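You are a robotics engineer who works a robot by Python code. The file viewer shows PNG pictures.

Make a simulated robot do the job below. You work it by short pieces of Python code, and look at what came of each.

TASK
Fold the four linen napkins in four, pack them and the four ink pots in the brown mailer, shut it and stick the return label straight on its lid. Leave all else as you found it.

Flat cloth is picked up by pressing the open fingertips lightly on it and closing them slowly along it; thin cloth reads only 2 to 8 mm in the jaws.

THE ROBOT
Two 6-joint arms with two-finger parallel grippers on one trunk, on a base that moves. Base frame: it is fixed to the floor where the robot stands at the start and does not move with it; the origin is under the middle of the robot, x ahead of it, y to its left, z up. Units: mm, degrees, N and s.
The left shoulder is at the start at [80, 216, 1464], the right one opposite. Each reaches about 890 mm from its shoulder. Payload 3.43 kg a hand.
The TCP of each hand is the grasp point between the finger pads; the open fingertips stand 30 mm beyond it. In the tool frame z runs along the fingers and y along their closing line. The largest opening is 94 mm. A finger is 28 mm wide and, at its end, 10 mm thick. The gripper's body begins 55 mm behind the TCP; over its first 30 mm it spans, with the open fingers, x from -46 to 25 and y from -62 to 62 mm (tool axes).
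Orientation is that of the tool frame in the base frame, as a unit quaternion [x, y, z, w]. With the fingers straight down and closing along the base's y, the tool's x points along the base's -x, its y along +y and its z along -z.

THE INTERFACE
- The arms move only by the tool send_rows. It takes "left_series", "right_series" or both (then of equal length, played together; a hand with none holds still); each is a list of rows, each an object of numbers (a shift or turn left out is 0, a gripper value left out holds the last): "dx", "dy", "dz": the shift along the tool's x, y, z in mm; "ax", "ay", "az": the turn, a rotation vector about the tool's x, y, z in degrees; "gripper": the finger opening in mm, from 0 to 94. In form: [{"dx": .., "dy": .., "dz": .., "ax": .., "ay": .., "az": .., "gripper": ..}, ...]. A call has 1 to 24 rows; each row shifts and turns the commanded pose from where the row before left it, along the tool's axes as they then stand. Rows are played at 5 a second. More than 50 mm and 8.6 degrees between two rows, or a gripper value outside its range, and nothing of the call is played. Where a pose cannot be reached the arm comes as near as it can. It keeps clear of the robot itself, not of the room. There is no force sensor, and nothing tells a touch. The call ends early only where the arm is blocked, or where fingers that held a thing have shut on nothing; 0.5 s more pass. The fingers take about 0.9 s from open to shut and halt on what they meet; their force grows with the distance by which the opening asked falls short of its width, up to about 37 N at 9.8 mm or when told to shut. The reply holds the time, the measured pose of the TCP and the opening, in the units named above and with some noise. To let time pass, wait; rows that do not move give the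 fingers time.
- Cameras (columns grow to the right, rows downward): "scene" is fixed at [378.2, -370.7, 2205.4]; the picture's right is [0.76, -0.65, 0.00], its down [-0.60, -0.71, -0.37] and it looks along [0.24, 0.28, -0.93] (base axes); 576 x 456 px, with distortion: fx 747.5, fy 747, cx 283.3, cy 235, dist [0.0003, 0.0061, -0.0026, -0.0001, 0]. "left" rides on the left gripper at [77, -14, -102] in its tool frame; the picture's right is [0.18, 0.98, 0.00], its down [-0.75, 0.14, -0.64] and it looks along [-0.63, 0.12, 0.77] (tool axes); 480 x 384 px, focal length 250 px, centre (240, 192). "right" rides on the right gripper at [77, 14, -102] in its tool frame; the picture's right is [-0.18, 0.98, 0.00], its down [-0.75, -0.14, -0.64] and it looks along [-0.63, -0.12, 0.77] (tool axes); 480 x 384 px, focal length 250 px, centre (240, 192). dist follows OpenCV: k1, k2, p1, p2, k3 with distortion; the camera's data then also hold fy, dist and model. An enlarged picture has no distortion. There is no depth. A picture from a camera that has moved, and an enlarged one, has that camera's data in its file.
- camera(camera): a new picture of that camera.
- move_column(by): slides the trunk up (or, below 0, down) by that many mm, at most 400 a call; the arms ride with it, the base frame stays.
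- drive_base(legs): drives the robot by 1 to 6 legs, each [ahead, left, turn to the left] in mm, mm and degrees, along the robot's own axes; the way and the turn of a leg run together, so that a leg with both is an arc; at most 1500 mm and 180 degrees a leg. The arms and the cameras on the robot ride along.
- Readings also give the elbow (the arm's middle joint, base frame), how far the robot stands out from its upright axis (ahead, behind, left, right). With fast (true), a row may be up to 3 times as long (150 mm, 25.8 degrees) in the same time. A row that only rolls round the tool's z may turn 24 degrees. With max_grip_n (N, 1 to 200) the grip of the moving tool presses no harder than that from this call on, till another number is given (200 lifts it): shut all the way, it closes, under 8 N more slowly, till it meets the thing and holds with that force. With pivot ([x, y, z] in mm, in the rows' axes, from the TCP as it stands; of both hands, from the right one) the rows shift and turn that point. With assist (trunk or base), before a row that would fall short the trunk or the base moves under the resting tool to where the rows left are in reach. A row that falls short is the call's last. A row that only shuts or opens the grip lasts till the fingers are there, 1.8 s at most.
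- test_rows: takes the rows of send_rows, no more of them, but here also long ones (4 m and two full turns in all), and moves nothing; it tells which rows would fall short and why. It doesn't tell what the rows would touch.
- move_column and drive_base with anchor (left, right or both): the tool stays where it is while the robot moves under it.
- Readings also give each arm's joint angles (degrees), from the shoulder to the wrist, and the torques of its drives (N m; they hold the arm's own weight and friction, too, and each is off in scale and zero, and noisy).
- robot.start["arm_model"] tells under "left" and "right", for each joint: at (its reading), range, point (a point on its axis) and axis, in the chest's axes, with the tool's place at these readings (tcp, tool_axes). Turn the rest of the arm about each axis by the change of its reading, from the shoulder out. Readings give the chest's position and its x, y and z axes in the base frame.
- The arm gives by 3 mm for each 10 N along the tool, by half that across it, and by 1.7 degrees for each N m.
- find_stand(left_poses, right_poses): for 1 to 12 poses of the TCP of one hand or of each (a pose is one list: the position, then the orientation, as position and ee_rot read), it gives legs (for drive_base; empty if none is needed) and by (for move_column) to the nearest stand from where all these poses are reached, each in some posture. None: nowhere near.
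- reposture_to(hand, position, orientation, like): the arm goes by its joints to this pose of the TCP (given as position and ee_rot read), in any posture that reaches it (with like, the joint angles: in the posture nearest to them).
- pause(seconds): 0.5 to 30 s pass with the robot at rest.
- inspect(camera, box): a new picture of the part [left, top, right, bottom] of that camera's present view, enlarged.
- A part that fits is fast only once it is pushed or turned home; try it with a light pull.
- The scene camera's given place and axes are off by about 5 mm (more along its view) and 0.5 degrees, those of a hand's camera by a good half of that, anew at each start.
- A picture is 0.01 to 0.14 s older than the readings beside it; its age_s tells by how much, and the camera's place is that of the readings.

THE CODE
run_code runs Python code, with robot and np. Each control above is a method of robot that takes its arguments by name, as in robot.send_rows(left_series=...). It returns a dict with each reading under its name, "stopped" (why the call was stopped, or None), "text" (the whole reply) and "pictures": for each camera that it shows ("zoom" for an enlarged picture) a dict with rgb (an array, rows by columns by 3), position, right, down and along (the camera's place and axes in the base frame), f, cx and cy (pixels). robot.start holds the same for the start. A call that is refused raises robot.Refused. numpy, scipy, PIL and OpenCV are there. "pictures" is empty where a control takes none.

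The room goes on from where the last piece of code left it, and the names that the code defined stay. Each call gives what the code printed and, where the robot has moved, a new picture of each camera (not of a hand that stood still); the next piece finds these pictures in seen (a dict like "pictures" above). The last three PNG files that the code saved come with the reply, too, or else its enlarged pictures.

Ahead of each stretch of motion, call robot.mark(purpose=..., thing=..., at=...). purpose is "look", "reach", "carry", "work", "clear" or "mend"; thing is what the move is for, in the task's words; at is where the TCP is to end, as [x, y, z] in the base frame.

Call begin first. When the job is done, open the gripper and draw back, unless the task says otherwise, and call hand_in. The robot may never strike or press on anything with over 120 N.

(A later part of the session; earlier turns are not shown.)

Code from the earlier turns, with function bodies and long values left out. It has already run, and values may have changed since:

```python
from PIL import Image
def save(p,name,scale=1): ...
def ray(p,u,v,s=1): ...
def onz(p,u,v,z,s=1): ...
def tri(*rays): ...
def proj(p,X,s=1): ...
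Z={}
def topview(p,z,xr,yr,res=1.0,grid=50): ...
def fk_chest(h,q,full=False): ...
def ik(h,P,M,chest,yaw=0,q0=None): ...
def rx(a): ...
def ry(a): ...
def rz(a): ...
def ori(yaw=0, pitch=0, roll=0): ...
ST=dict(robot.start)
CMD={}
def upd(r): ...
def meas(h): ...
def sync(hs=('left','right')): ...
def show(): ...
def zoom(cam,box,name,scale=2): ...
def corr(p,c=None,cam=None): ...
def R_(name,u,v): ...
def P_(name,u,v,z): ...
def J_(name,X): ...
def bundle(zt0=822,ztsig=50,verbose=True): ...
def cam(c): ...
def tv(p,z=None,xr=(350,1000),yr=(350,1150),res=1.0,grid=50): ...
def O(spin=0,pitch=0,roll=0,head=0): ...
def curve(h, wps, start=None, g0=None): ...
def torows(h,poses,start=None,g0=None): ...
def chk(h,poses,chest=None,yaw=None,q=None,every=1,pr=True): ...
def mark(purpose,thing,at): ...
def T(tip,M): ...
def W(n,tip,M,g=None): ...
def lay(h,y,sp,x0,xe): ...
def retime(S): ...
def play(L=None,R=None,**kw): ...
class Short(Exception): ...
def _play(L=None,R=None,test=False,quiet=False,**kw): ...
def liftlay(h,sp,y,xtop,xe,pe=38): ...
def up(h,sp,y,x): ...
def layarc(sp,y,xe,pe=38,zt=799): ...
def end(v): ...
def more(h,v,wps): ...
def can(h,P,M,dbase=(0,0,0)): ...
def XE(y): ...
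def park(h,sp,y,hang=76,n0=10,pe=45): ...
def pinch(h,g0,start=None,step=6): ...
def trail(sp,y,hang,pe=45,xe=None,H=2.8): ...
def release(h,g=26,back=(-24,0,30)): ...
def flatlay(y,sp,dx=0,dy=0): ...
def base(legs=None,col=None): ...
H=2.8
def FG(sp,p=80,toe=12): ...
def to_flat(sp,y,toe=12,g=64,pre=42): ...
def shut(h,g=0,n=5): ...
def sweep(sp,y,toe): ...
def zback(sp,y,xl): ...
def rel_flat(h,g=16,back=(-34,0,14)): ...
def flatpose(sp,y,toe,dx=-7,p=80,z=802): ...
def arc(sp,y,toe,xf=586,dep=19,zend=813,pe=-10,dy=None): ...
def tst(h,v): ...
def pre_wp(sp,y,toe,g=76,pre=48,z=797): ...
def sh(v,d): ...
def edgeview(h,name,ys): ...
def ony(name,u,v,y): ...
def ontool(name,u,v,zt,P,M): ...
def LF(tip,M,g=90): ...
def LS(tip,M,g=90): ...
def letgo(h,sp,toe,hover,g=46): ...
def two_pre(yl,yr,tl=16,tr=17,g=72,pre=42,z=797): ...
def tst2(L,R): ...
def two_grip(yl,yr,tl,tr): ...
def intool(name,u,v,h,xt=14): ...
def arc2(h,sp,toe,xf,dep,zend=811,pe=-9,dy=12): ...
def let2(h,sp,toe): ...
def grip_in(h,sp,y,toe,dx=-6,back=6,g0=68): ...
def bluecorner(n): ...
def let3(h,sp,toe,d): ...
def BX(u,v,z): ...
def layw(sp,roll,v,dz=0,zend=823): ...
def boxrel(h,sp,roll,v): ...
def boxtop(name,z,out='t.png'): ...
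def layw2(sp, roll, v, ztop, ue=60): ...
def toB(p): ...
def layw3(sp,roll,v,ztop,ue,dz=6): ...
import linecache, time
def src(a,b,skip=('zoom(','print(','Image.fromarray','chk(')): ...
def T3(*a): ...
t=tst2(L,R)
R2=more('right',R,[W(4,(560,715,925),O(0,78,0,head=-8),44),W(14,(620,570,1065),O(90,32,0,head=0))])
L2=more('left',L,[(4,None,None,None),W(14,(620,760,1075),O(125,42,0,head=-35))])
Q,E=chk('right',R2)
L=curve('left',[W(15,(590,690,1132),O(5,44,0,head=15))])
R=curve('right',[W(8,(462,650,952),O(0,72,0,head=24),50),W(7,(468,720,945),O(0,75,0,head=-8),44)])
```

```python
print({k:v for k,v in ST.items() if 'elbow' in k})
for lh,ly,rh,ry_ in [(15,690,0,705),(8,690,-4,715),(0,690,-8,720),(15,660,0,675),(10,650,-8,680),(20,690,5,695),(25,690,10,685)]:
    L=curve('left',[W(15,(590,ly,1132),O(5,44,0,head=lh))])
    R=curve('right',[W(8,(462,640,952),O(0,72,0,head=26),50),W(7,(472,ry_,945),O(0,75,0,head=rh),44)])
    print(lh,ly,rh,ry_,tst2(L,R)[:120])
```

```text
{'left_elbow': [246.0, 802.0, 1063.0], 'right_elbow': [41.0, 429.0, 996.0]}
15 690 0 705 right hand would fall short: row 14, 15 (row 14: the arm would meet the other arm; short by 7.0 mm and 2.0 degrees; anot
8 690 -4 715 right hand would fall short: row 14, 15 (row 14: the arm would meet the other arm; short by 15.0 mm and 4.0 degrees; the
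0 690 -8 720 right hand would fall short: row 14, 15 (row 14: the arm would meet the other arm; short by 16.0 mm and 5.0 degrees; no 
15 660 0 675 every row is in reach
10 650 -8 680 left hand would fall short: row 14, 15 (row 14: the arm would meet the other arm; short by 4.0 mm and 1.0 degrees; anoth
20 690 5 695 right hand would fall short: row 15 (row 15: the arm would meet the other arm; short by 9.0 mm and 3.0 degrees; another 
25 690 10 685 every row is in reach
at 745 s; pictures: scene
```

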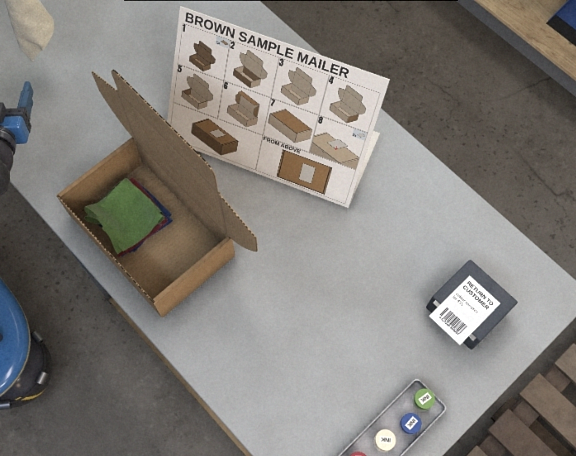

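```python
L=curve('left',[W(14,(590,675,1132),O(0,45,0,head=28))])
R=curve('right',[W(7,(472,630,952),O(0,72,0,head=30),50),W(7,(472,678,945),O(0,75,0,head=8),44)])
t=tst2(L,R);assert 'every row' in t,t
mark('mend','cream napkin',R[-1][0])
play(L,R)
upd(robot.pause(seconds=1.0))
zoom('right',(100,0,400,240),'c');zoom('scene',(0,0,80,110),'b');zoom('left',(90,0,390,240),'a')
```

```text
left [ 571.   665.9 1152.9] err [-0.3  0.9 -0.3] rot [-0.1  0.   0.1] gap 5.3 q [ -33.3   35.2    0.   103.1  -40.6 -107.7   37.6] tq [-0.46, 18.57, -0.45, 4.76, -0.38, 0.72, -0.07]
right [443.2 675.6 953.8] err [-0.1  1.6  1. ] rot [-0.1 -0.1 -0. ] gap 43.9 q [-47.   -9.1   0.  107.6 -59.  -45.1  61.3] tq [0.36, 5.73, -0.76, 7.33, -0.66, 0.76, -0.11]
t 754.0 base [-35.5, 646.4, -0.2] chest [-36.5, 644.7, 1359.9] stopped None
at 758 s; pictures: scene, right, left, c.png, b.png, a.png
```

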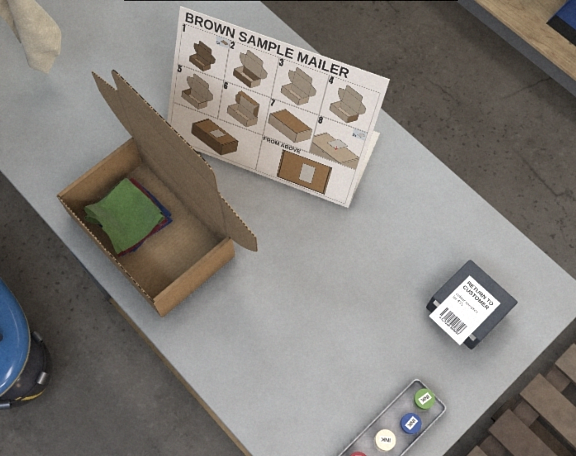

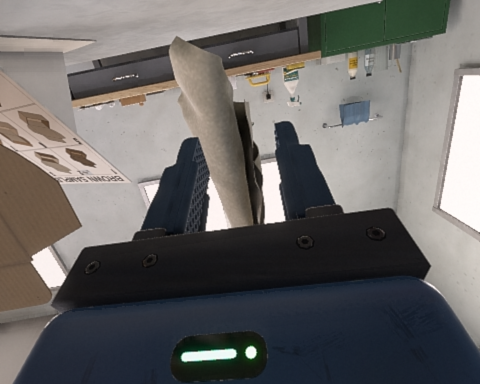

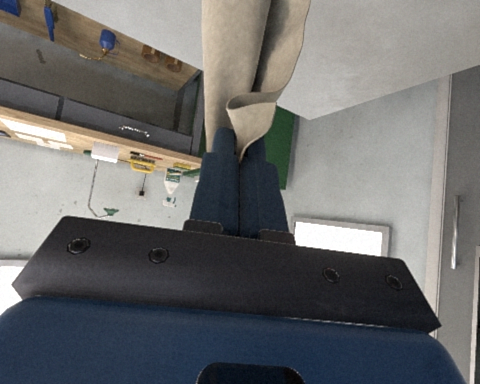

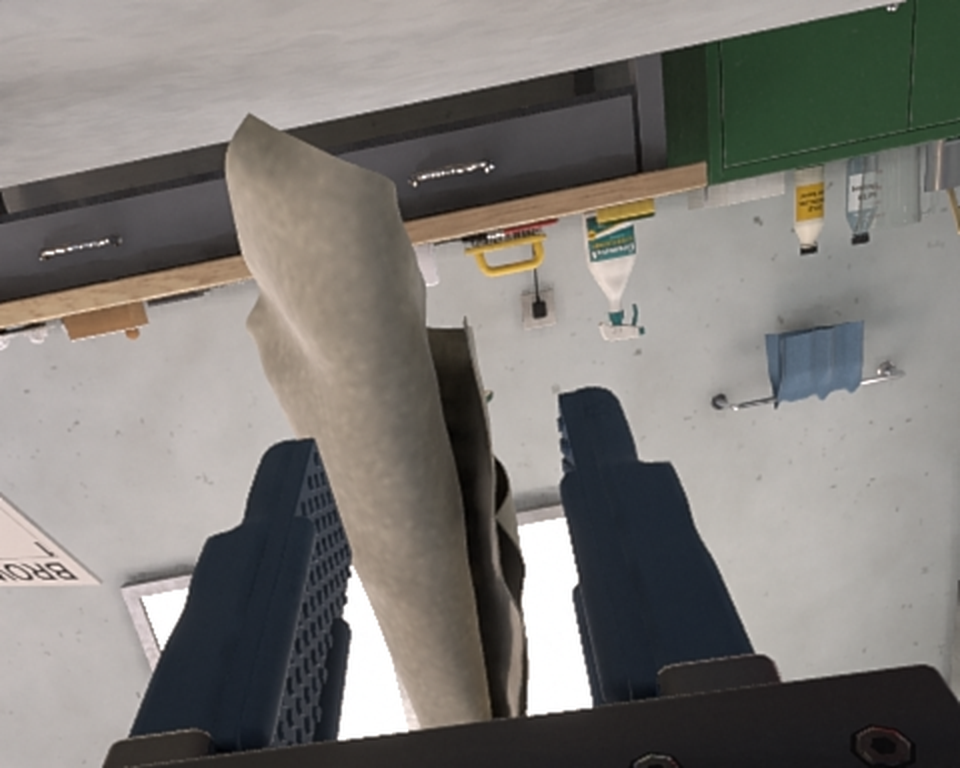

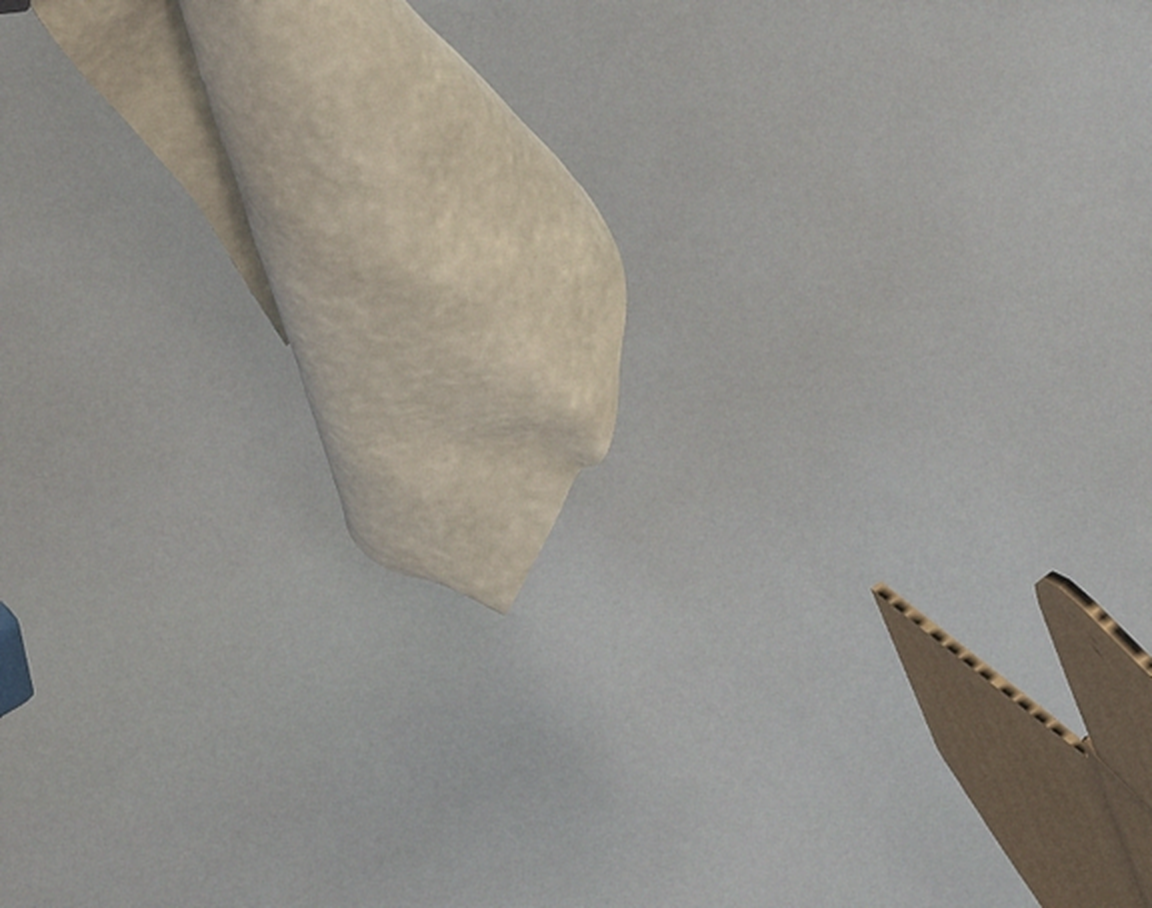

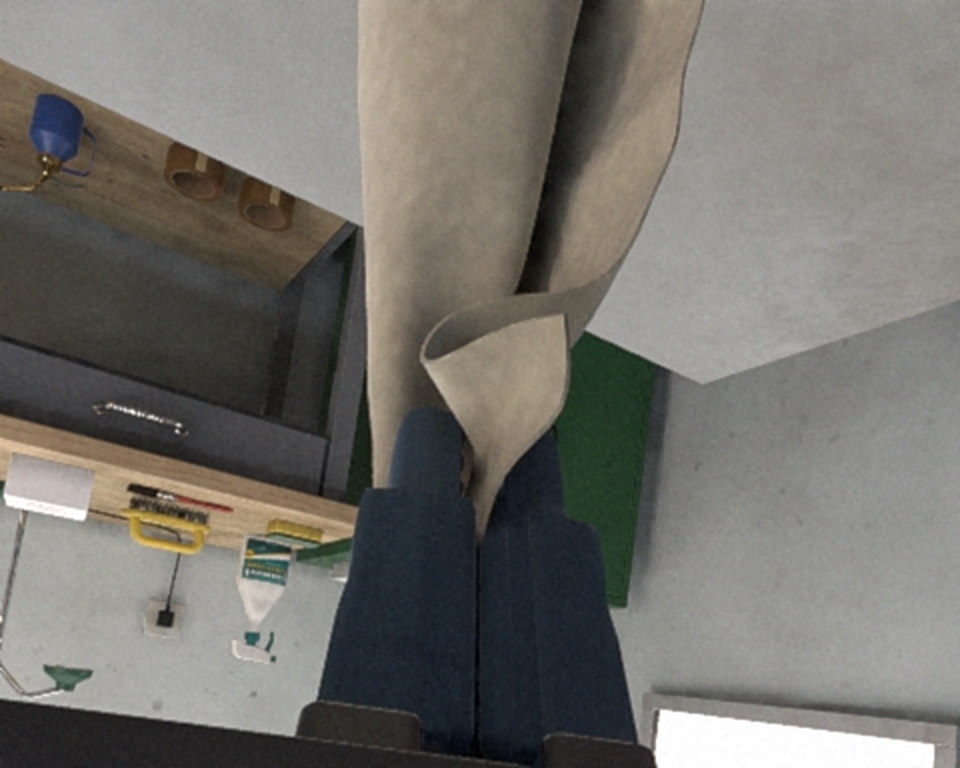

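```python
print('D',T3(('b',287,344),('c',465,318)))
print('edge',T3(('b',195,200),('c',497,470)),T3(('b',120,112),('c',510,570)))
print('roll',T3(('b',350,530),('c',398,190)),'C',T3(('b',508,613),('c',250,115)))
ims=[]
for k in range(4):
    z=zoom('right',(200,60,300,180),'e');ims.append(np.asarray(z['rgb'])[:,60:420]);time.sleep(0.4)
Image.fromarray(np.hstack(ims)).save('t.png')
zoom('scene',(0,0,50,60),'b');zoom('right',(200,60,300,180),'e')
```

```text
D (array([575.9, 698.8, 925.3]), array([0.1, 0.1]))
edge (array([574.6, 703.6, 974.6]), array([3.2, 3.2])) (array([ 570. ,  703.7, 1009.3]), array([5.3, 5.3]))
roll (array([563.8, 680.8, 885.7]), array([6.1, 6.1])) C (array([584.7, 648.1, 861.4]), array([2.7, 2.7]))
at 770 s; pictures: t.png, b.png, e.png
```

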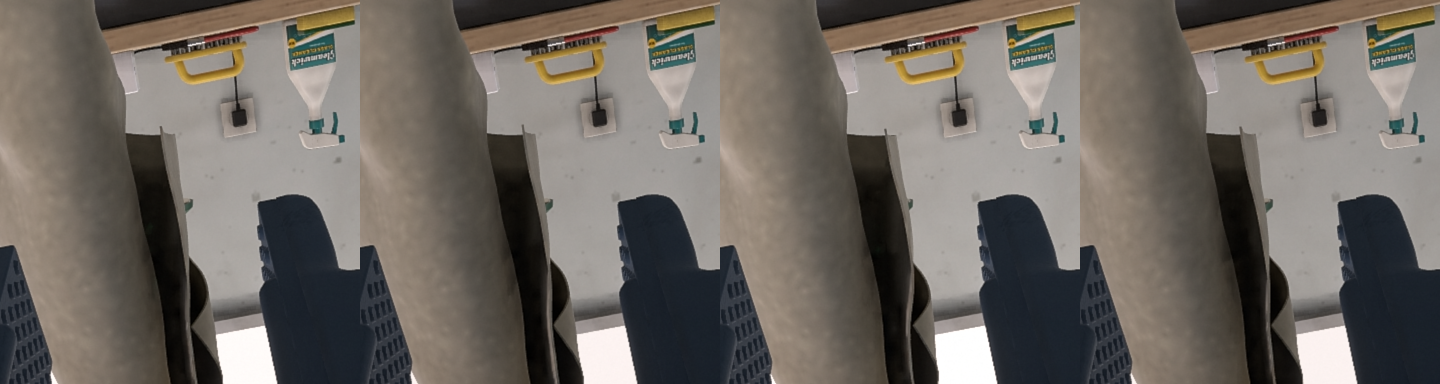

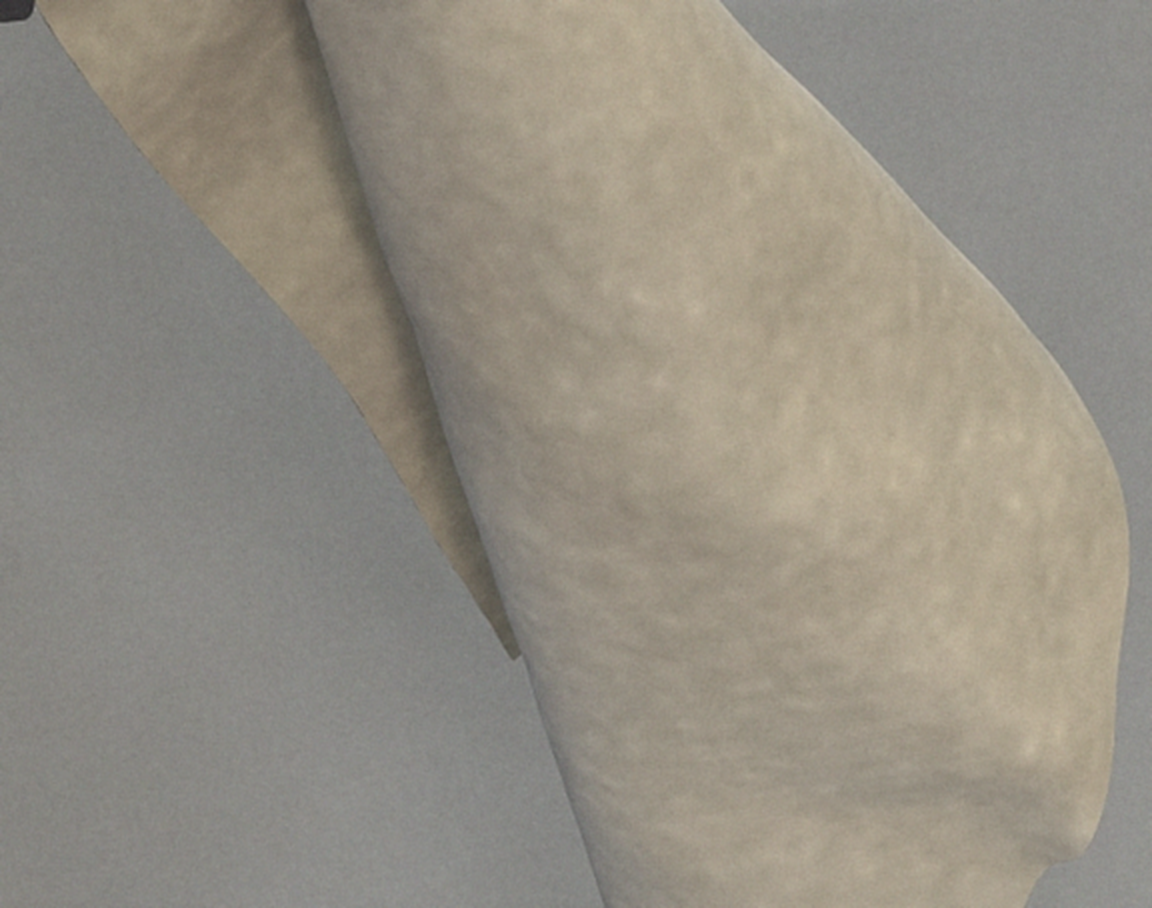

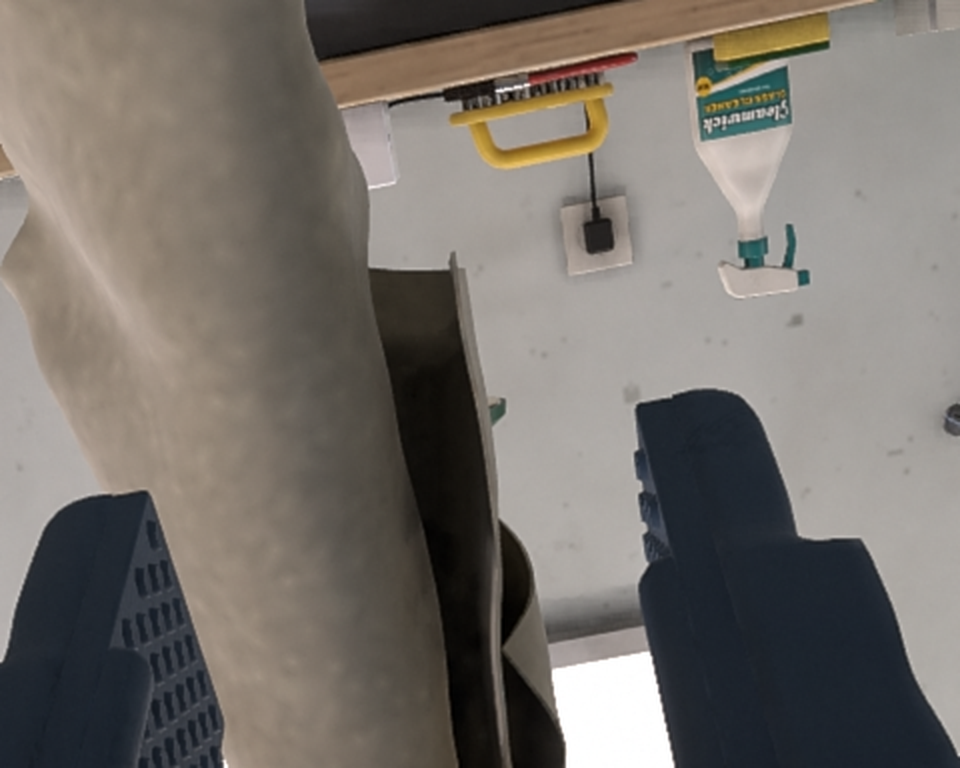

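```python
MD=O(0,86,0,head=6)
R=curve('right',[W(6,(556,705,948),MD,26)])
t=tst('right',more('right',R,[W(3,(593,709,946),MD)]));assert 'every row' in t,t
mark('mend','cream napkin',T((593,709,946),MD))
play(None,R)
zoom('scene',(0,0,60,80),'b');zoom('right',(180,60,320,200),'e')
```

```text
left [ 571.4  666.  1152.9] err [ 0.1  1.  -0.3] rot [0.  0.  0.2] gap 5.3 q [ -33.3   35.2    0.   103.2  -40.6 -107.6   37.5] tq [-0.66, 18.61, 0.2, 4.8, -0.42, 0.58, 0.07]
right [526.1 704.2 951.1] err [-0.1  2.3  1. ] rot [-0.4 -0.  -0. ] gap 25.8 q [-42.1   3.4   0.   87.  -82.8 -36.   83.9] tq [0.33, 10.19, -0.68, 6.56, -0.75, 0.33, -0.01]
t 776.0 base [-35.5, 646.4, -0.2] chest [-36.1, 644.8, 1359.9] stopped None
at 778 s; pictures: scene, right, b.png, e.png
```

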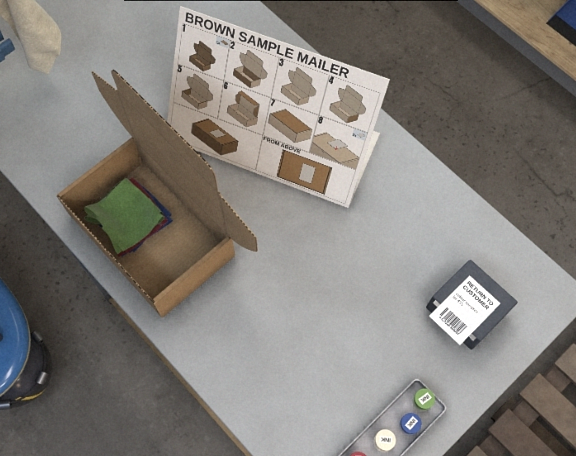

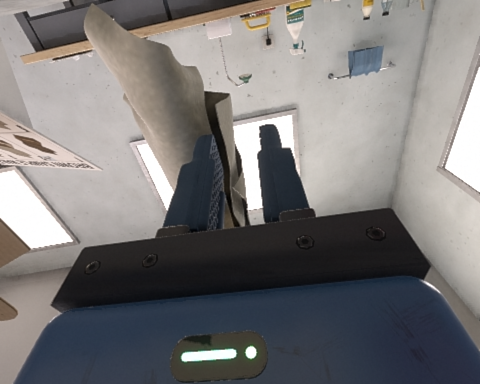

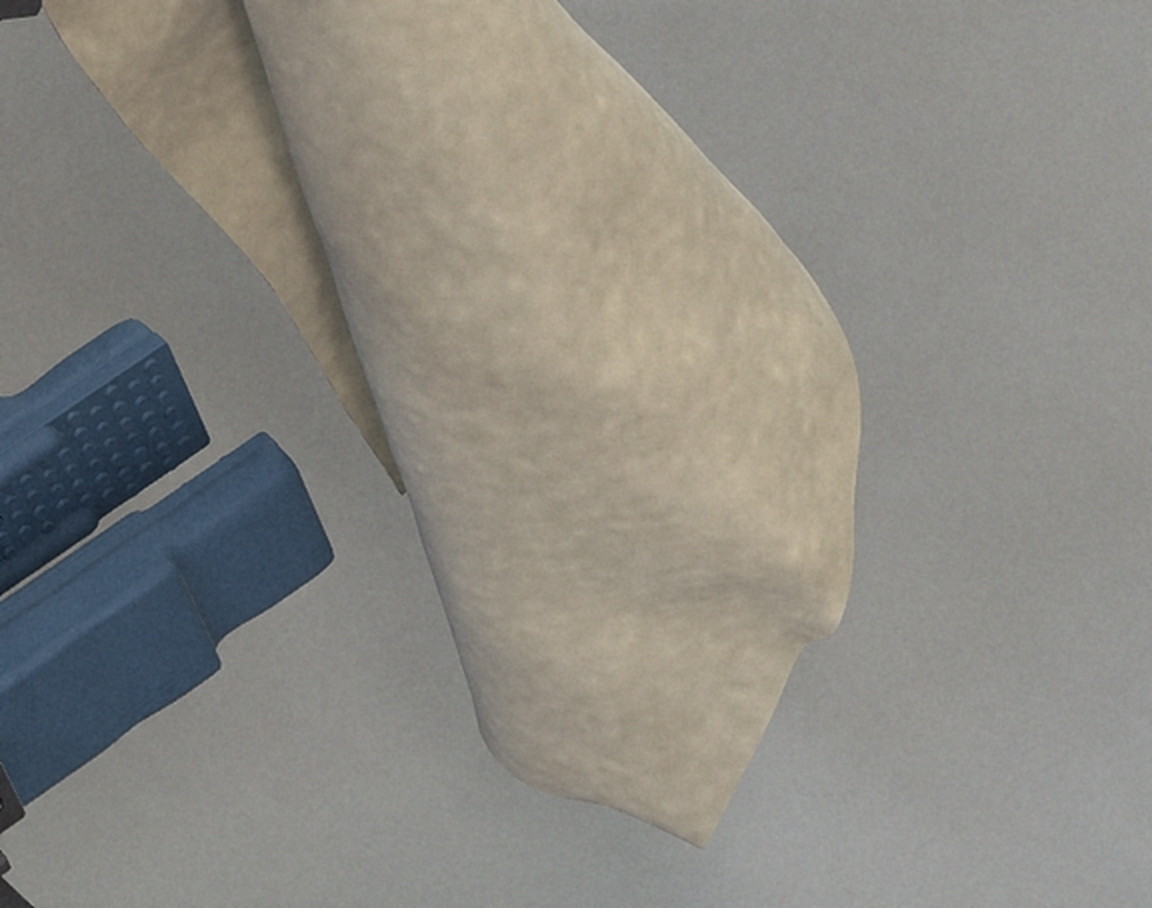

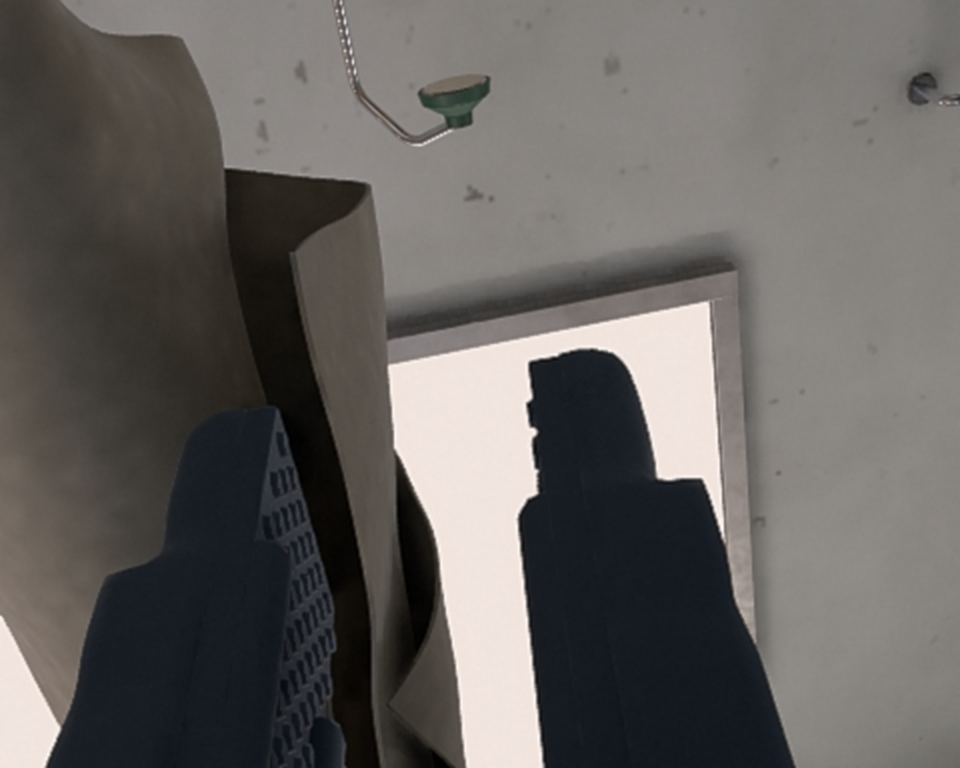

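```python
P,M=meas('right');tip=P+30*M[:,2]
X,e=T3(('b',402,493),('e',293,253));print('D',X,e,M.T@(X-tip))
for uv in [(293,253),(305,340),(335,440),(360,540),(226,200),(245,330),(265,400),(370,185)]:
    print(uv,[(M.T@(ontool('e',*uv,zt,P,M)-tip)).round(1) for zt in (42,50,58)])
```

```text
D [574.8 697.5 923.6] [1.5 1.5] [ 24.1 -12.1  19.4]
(293, 253) [array([25.8, -9.8, 12. ]), array([ 22.9, -11.1,  20. ]), array([ 20.1, -12.4,  28. ])]
(305, 340) [array([ 16. , -10.9,  12. ]), array([ 12.6, -12.2,  20. ]), array([  9.2, -13.6,  28. ])]
(335, 440) [array([  3.3, -10.4,  12. ]), array([ -0.8, -11.7,  20. ]), array([ -4.9, -13.1,  28. ])]
(360, 540) [array([-10.7, -10.5,  12. ]), array([-15.6, -11.8,  20. ]), array([-20.5, -13.1,  28. ])]
(226, 200) [array([ 32.6, -15.3,  12. ]), array([ 30.1, -16.9,  20. ]), array([ 27.6, -18.5,  28. ])]
(245, 330) [array([ 18.4, -17.2,  12. ]), array([ 15.1, -18.9,  20. ]), array([ 11.8, -20.6,  28. ])]
(265, 400) [array([  9.8, -17.2,  12. ]), array([  6. , -18.9,  20. ]), array([  2.3, -20.6,  28. ])]
(370, 185) [array([31.3, -0.2, 12. ]), array([28.7, -1. , 20. ]), array([26.1, -1.7, 28. ])]
at 778 s; pictures: none, as the robot has not moved
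```

```python
P,M=CMD['right']
R=curve('right',[(2,P+M@[2,-3.0,8],None,26),(4,P+M@[2,-3.5,30],None,26),(2,P+M@[2,-3.5,38],None,26)])
play(None,R)
zoom('scene',(0,0,60,80),'b');zoom('right',(180,80,320,220),'e')
```

```text
left [ 571.3  666.1 1152.9] err [ 0.   1.1 -0.3] rot [0.  0.  0.2] gap 5.3 q [ -33.3   35.2    0.   103.2  -40.6 -107.6   37.5] tq [-1.13, 19.08, -0.73, 4.83, -0.4, 0.64, 0.02]
right [564.4 704.6 946.1] err [0.2 2.3 0.7] rot [ 0.1 -0.  -0. ] gap 25.8 q [-38.7   8.6   0.   79.7 -85.3 -32.9  87. ] tq [-0.21, 10.79, -0.74, 7.31, -0.58, 0.21, -0.12]
t 785.0 base [-35.5, 646.4, -0.2] chest [-36.2, 644.9, 1359.9] stopped None
at 787 s; pictures: scene, right, b.png, e.png
```

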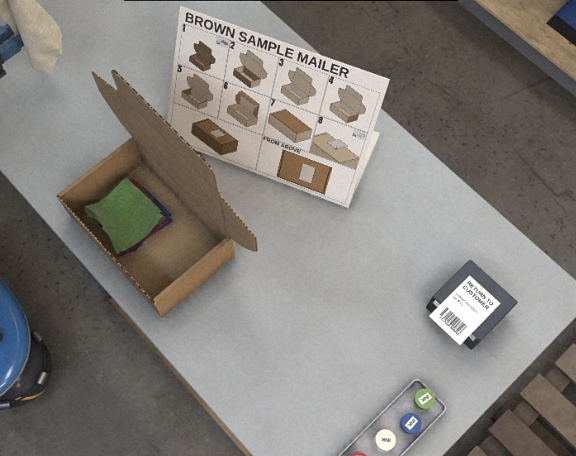

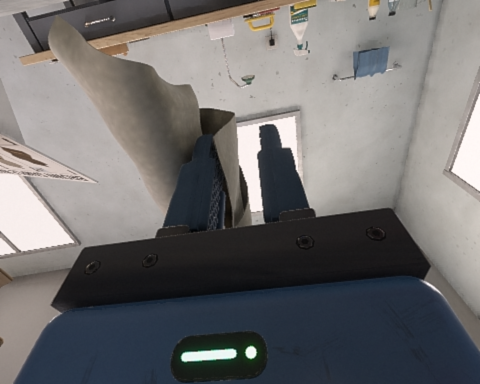

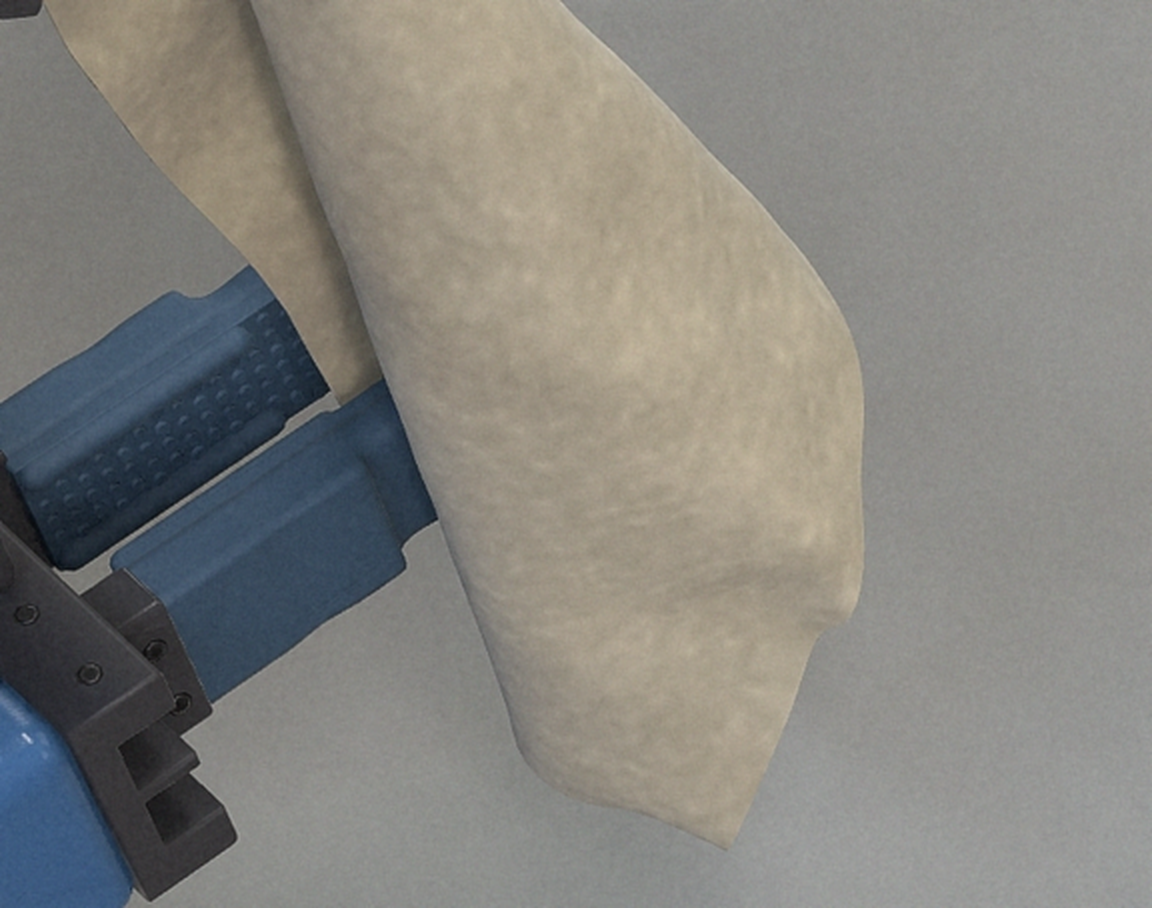

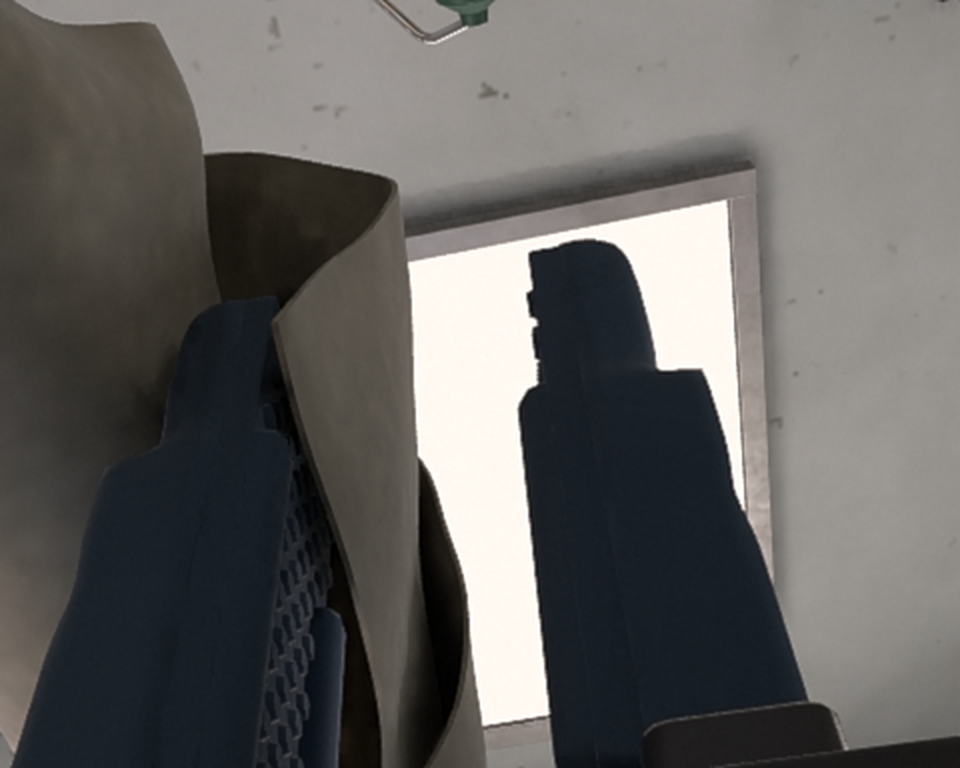

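```python
P,M=CMD['right']
R=[(P+M@[0,-k,1.5*min(1,i/2)+0.2*(i%2)],M,float(g)) for i,(k,g) in enumerate([(1.5,18),(3,10),(4,0),(4,0),(4,0),(4,0)])]
play(None,R)
zoom('right',(190,90,300,200),'e')
# spread
ML=O(125,44,0,head=-35);MR=O(90,34,0,head=0)
L=curve('left',[W(5,(600,690,1130),O(15,45,0,head=18)),W(7,(612,735,1108),O(65,44,0,head=-8)),W(8,(630,765,1080),ML)])
R=curve('right',[W(5,(545,672,945),O(12,78,0,head=8)),W(7,(545,605,995),O(48,56,0,head=8)),W(8,(625,590,1065),MR)])
chk('left',L);chk('right',R);print(tst2(L,R))
print([round(float(np.linalg.norm(a[0]+30*a[1][:,2]-b[0]-30*b[1][:,2]))) for a,b in zip(L,R)])
```

```text
left [ 571.2  666.  1153. ] err [-0.1  1.  -0.2] rot [0.  0.  0.2] gap 5.3 q [ -33.3   35.2    0.   103.2  -40.6 -107.6   37.5] tq [-1.03, 18.65, -0.43, 4.89, -0.49, 0.68, 0.04]
right [565.6 700.7 945.9] err [-0.7  2.2  0.6] rot [ 0.1 -0.  -0. ] gap 1.7 q [-38.2   8.3   0.   80.  -85.2 -32.3  86.8] tq [-0.26, 11.47, -0.69, 6.95, -0.66, 0.17, -0.09]
t 793.4 base [-35.5, 646.4, -0.2] chest [-36.3, 644.8, 1359.9] stopped None
left ik err max 0.0 at 19 min [ -32.5   26.1  104.   -39.1 -107.    39. ] max [ -0.   34.8 115.5  23.5 -95.2 100.7] end [ -0.   27.1 107.   23.5 -95.2 100.7]
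right ik err max 0.0 at 14 min [ -38.9   -2.8   84.3  -79.6 -100.3  -75.5] max [-19.9  31.5 118.8  -9.8 -32.1  78.8] end [ -19.9   31.5  101.4  -11.  -100.3  -75.5]
every row is in reach
[191, 191, 192, 193, 194, 192, 189, 186, 184, 184, 184, 185, 183, 181, 179, 177, 175, 175, 175, 176]
at 796 s; pictures: scene, right, e.png
```

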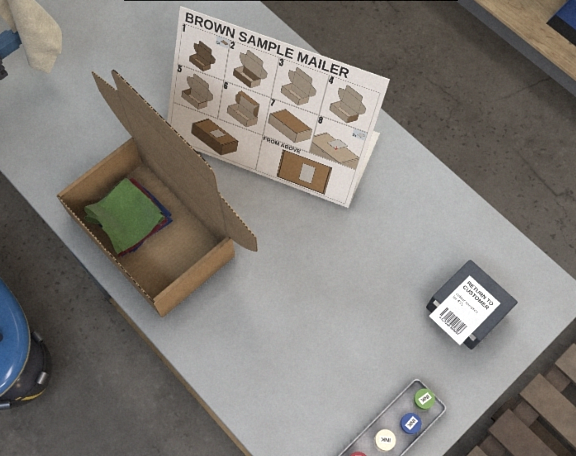

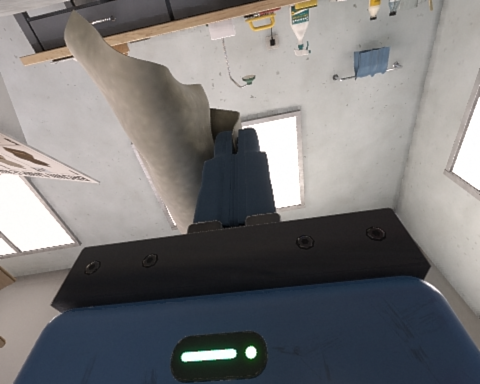

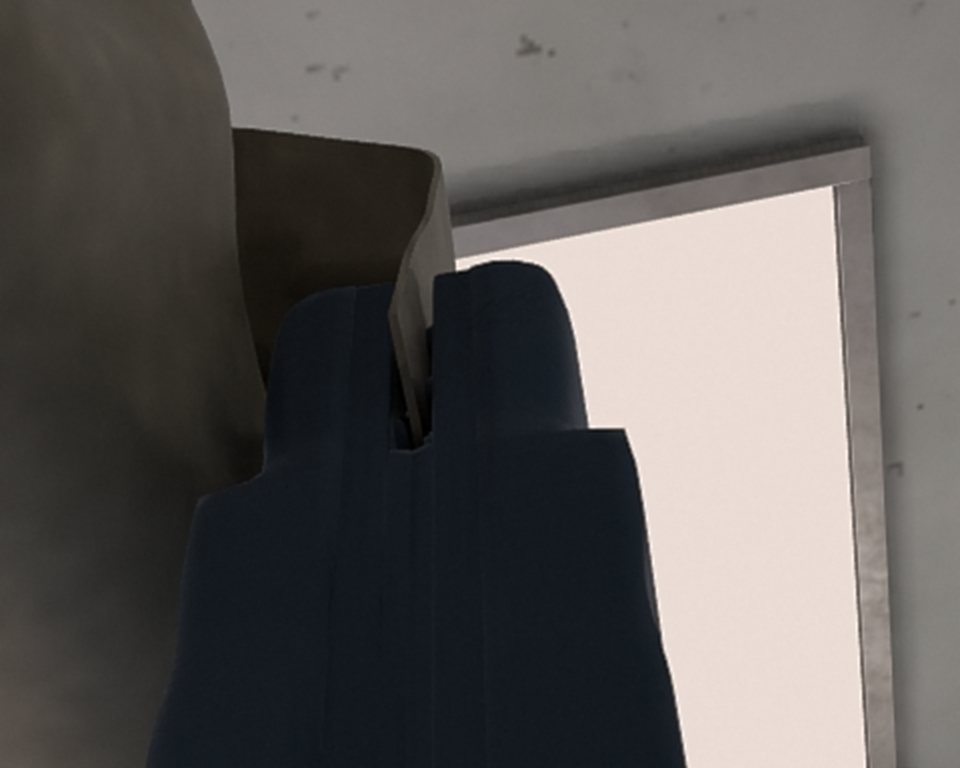

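```python
L=curve('left',[W(5,(600,690,1128),O(15,45,0,head=18)),W(8,(612,735,1106),O(65,44,0,head=-8)),W(9,(630,772,1080),ML)])
R=curve('right',[W(5,(545,680,954),O(12,78,0,head=8)),W(8,(545,610,1000),O(48,56,0,head=8)),W(9,(622,590,1068),MR)])
print([round(float(np.linalg.norm(a[0]+30*a[1][:,2]-b[0]-30*b[1][:,2]))) for a,b in zip(L,R)])
t=tst2(L,R);assert 'every row' in t,t
mark('mend','cream napkin',R[-1][0])
play(L,R)
upd(robot.pause(seconds=1.0))
zoom('scene',(0,0,110,130),'b');zoom('right',(0,0,480,300),'c');zoom('left',(0,0,480,300),'a')
```

```text
[189, 188, 186, 185, 183, 179, 176, 173, 171, 171, 173, 175, 177, 177, 177, 177, 177, 177, 177, 178, 180, 183]
left [ 612.8  784.6 1101.5] err [-0.1  0.6 -0.1] rot [0.  0.3 0.2] gap 5.4 q [  0.9  27.2   0.  106.8  24.4 -95.3  99.9] tq [-1.93, 16.59, -0.23, 5.96, 0.39, 0.75, 0.01]
right [ 604.4  592.6 1094.5] err [-0.8  2.6  1.6] rot [0.4 0.2 0. ] gap 1.7 q [ -20.3   31.4    0.   102.6  -11.6 -101.1  -75.3] tq [0.27, 16.05, -0.67, 5.5, -0.09, 0.83, -0.18]
t 805.6 base [-35.5, 646.4, -0.2] chest [-36.6, 644.7, 1359.9] stopped None
at 810 s; pictures: scene, right, left, b.png, c.png, a.png
```

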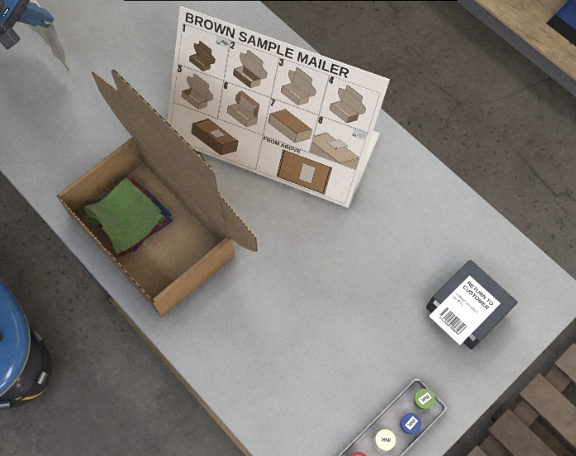

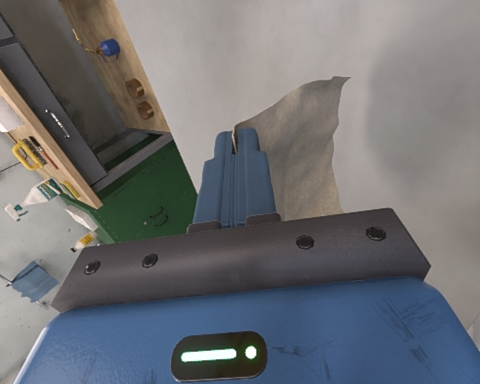

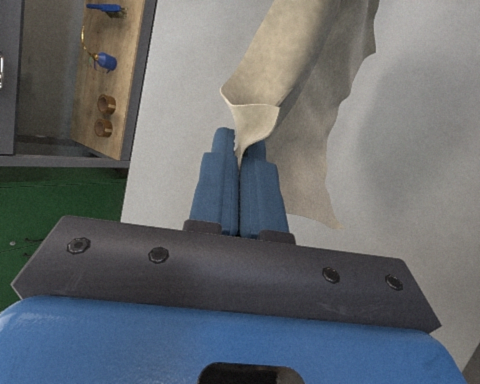

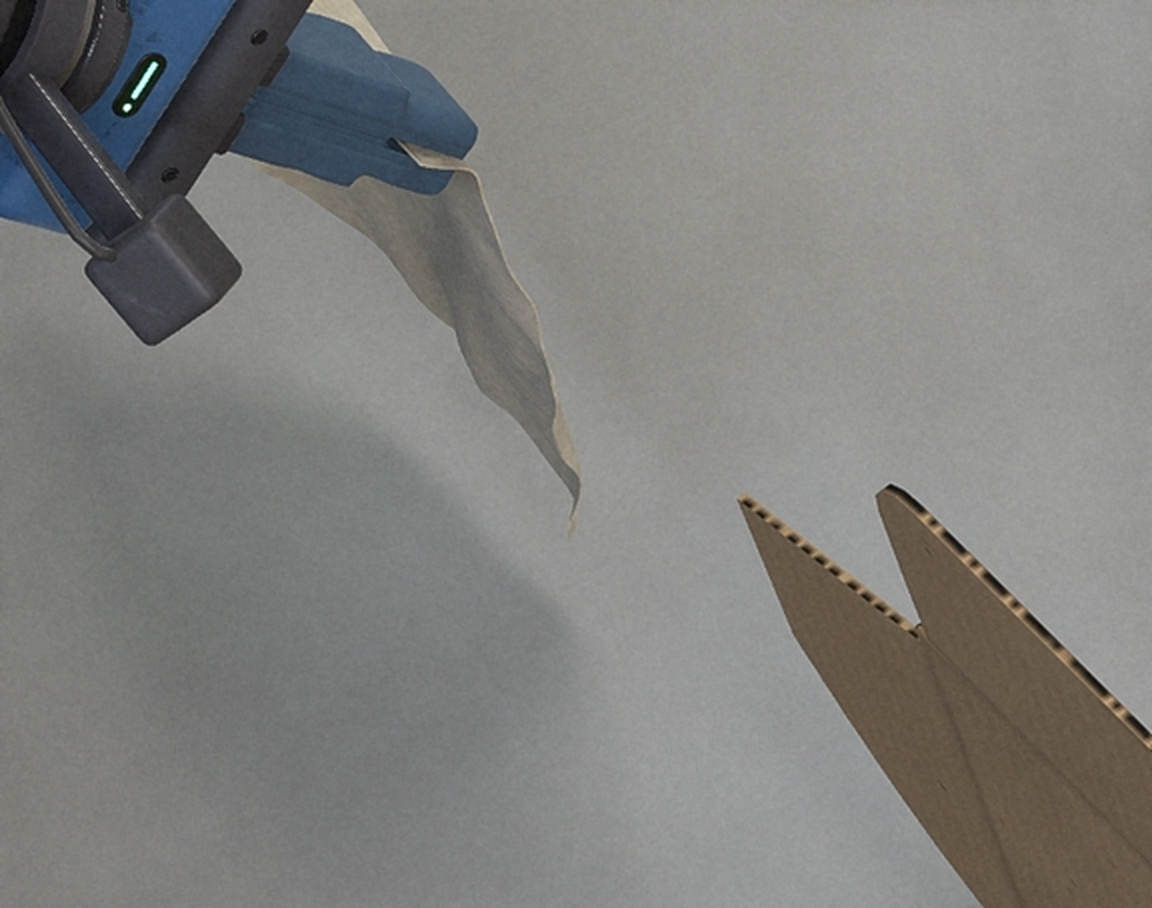

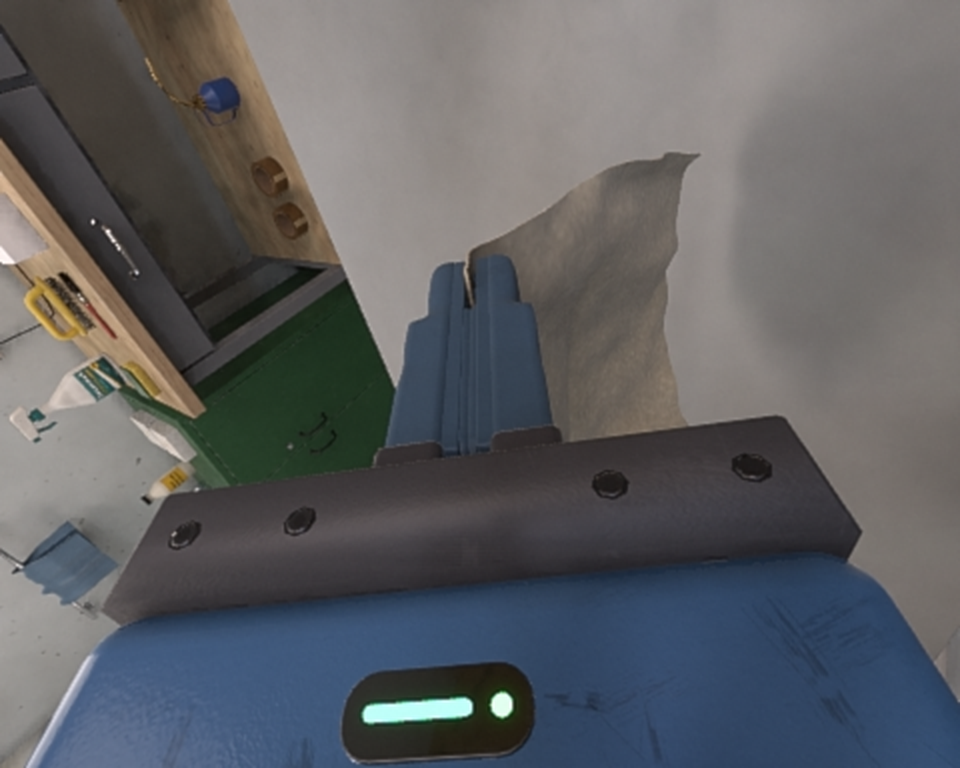

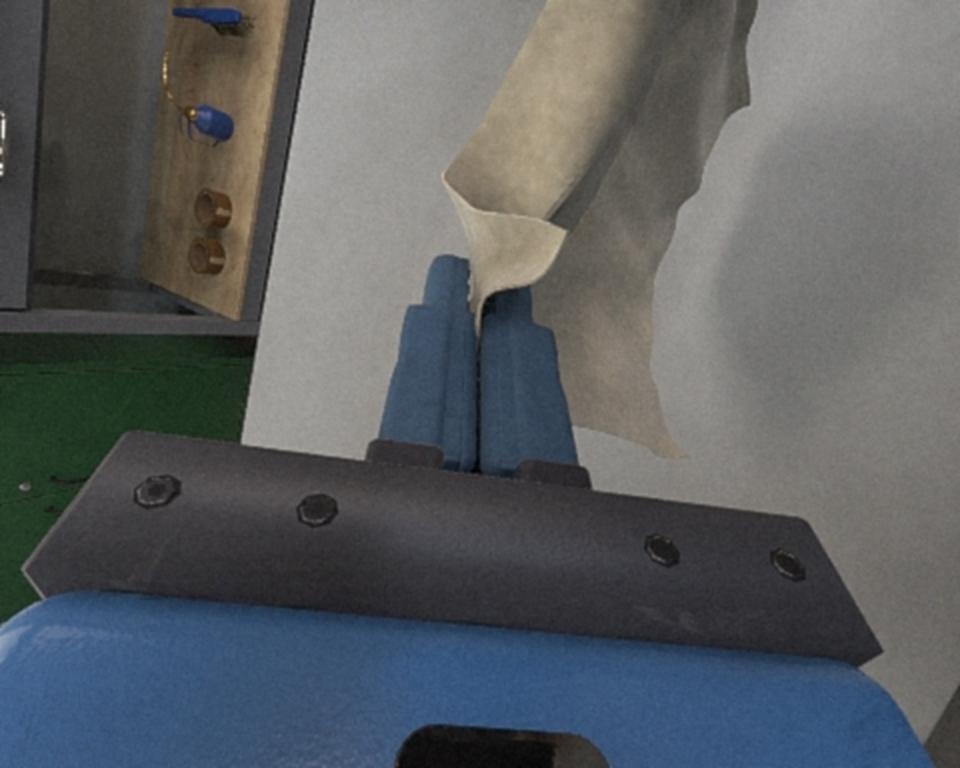

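```python
yr,yl=572,757;xr=XE(yr);xl=XE(yl)
R=curve('right',[W(4,(660,582,1044),O(90,34,2,head=H)),W(3,(634,578,1012),O(90,34,3,head=H)),W(3,(568,576,972),O(90,35,5,head=H)),W(4,(484,574,905),O(90,44,8,head=H)),W(4,(418,573,848),O(90,57,10,head=H)),W(4,(xr-4,yr,815),O(90,70,12,head=H))])
L=curve('left',[W(4,(651,767,1008),O(128,42,0,head=-38)),W(3,(625,764,976),O(128,42,0,head=-40)),W(3,(566,762,938),O(128,42,0,head=-43)),W(4,(490,760,878),O(126,42,0,head=-48)),W(4,(436,758,836),O(122,42,0,head=-54)),W(4,(xl+29,yl,815),O(116,42,0,head=-60))])
chk('left',L);chk('right',R);print(tst2(L,R))
print([round(float(np.linalg.norm(a[0]+30*a[1][:,2]-b[0]-30*b[1][:,2]))) for a,b in zip(L,R)])
P,M=end(L);tip=P+30*M[:,2];print(M.round(2))
for nm,pt in dict(b1=(25,62,-55),b2=(-25,62,-55),b3=(25,-62,-55),b4=(-25,-62,-55),s1=(-46,20,-55),s2=(-46,-20,-55),cam=(95,-14,-84),t1=(14,13,30),t2=(-14,13,30),t3=(14,-13,30),t4=(-14,-13,30)).items(): print(nm,(P+M@pt).round())
```

```text
left ik err max 0.0 at 16 min [  0.6 -11.5  94.8  24.1 -92.3  47.2] max [  6.9  27.  108.6  38.8 -77.1  98.7] end [  6.9 -11.5 106.7  38.8 -78.7  47.2]
right ik err max 0.0 at 0 min [-34.  -28.7  93.7 -80.4 -98.5 -79.5] max [-15.9  33.8 117.9  -3.2 -17.4   0.6] end [-34.  -28.7 101.2 -80.4 -17.4   0.6]
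every row is in reach
[183, 185, 187, 189, 190, 190, 190, 190, 189, 189, 189, 189, 189, 188, 187, 187, 186, 186, 186, 186, 186, 187]
[[-0.6 -0.7  0.3]
 [-0.7  0.4 -0.6]
 [ 0.3 -0.6 -0.7]]
b1 [317. 810. 848.]
b2 [347. 847. 834.]
b3 [405. 766. 923.]
b4 [436. 802. 908.]
s1 [390. 847. 853.]
s2 [419. 833. 877.]
cam [318. 749. 936.]
t1 [387. 751. 811.]
t2 [404. 772. 803.]
t3 [405. 742. 827.]
t4 [423. 763. 819.]
at 815 s; pictures: scene
```

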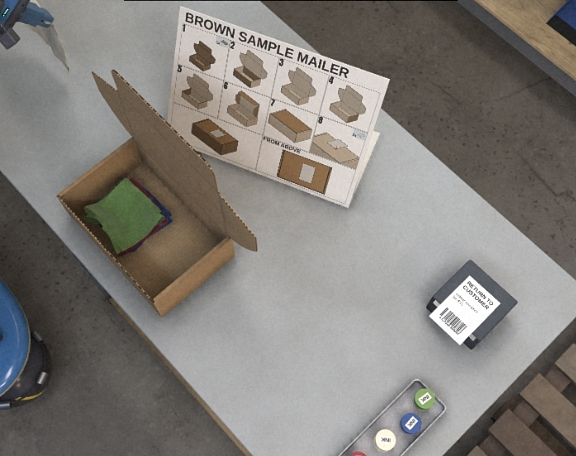

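```python
R=curve('right',[W(4,(660,582,1044),O(90,34,1,head=H)),W(3,(634,578,1012),O(90,34,2,head=H)),W(3,(568,576,972),O(90,35,3,head=H)),W(4,(484,574,905),O(90,44,4,head=H)),W(4,(418,573,848),O(90,57,5,head=H)),W(4,(xr-4,yr,815),O(90,70,5,head=H))])
L=curve('left',[W(4,(651,767,1008),O(130,42,0,head=-42)),W(3,(625,765,976),O(132,42,0,head=-48)),W(3,(566,764,938),O(130,43,0,head=-55)),W(4,(490,763,878),O(125,44,0,head=-64)),W(4,(436,762,837),O(118,45,0,head=-72)),W(4,(xl+29,761,818),O(110,46,0,head=-78))])
chk('left',L);chk('right',R);t=tst2(L,R);assert 'every row' in t,t
P,M=end(L);print(min((P+M@pt)[2] for pt in [(14,13,30),(-14,13,30),(14,24,10),(-14,24,10),(-25,62,-55),(25,62,-55)]))
mark('mend','cream napkin',R[-1][0])
play(L,R)
zoom('scene',(0,20,130,170),'b');zoom('left',(0,0,480,300),'a')
im=tv(Z['b'],801,(330,680),(500,850),0.5,25);Image.fromarray(im).save('t.png')
```

```text
left ik err max 0.0 at 3 min [  1.   -3.8  92.5  24.8 -92.5  23.2] max [ 11.7  27.3 102.4  46.  -87.   98.2] end [ 11.7  -3.8  97.8  46.  -92.4  23.2]
right ik err max 0.0 at 0 min [-43.3 -26.9  93.4 -78.5 -98.6 -79.2] max [-16.3  33.9 117.5  -5.5 -32.4   1.5] end [-43.3 -26.9 100.5 -78.5 -33.4   1.5]
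805.7681402486305
left [400.7 783.7 838.4] err [ 0.5  1.6 -0.4] rot [0.3 0.4 0.2] gap 5.3 q [ 11.9  -3.5   0.   97.3  46.5 -92.7  22.7] tq [-1.01, 8.98, -0.31, 6.12, 0.91, 0.1, 0.05]
right [353.1 570.9 825.6] err [0.3 2.9 0.4] rot [ 0.1 -0.1 -0.2] gap 1.7 q [-43.9 -26.7   0.  100.5 -78.4 -34.1   1.4] tq [0.32, 0.5, -0.6, 6.69, -0.63, 0.18, -0.14]
t 825.0 base [-35.5, 646.4, -0.2] chest [-36.5, 644.8, 1359.9] stopped None
at 827 s; pictures: scene, right, left, b.png, a.png, t.png
```

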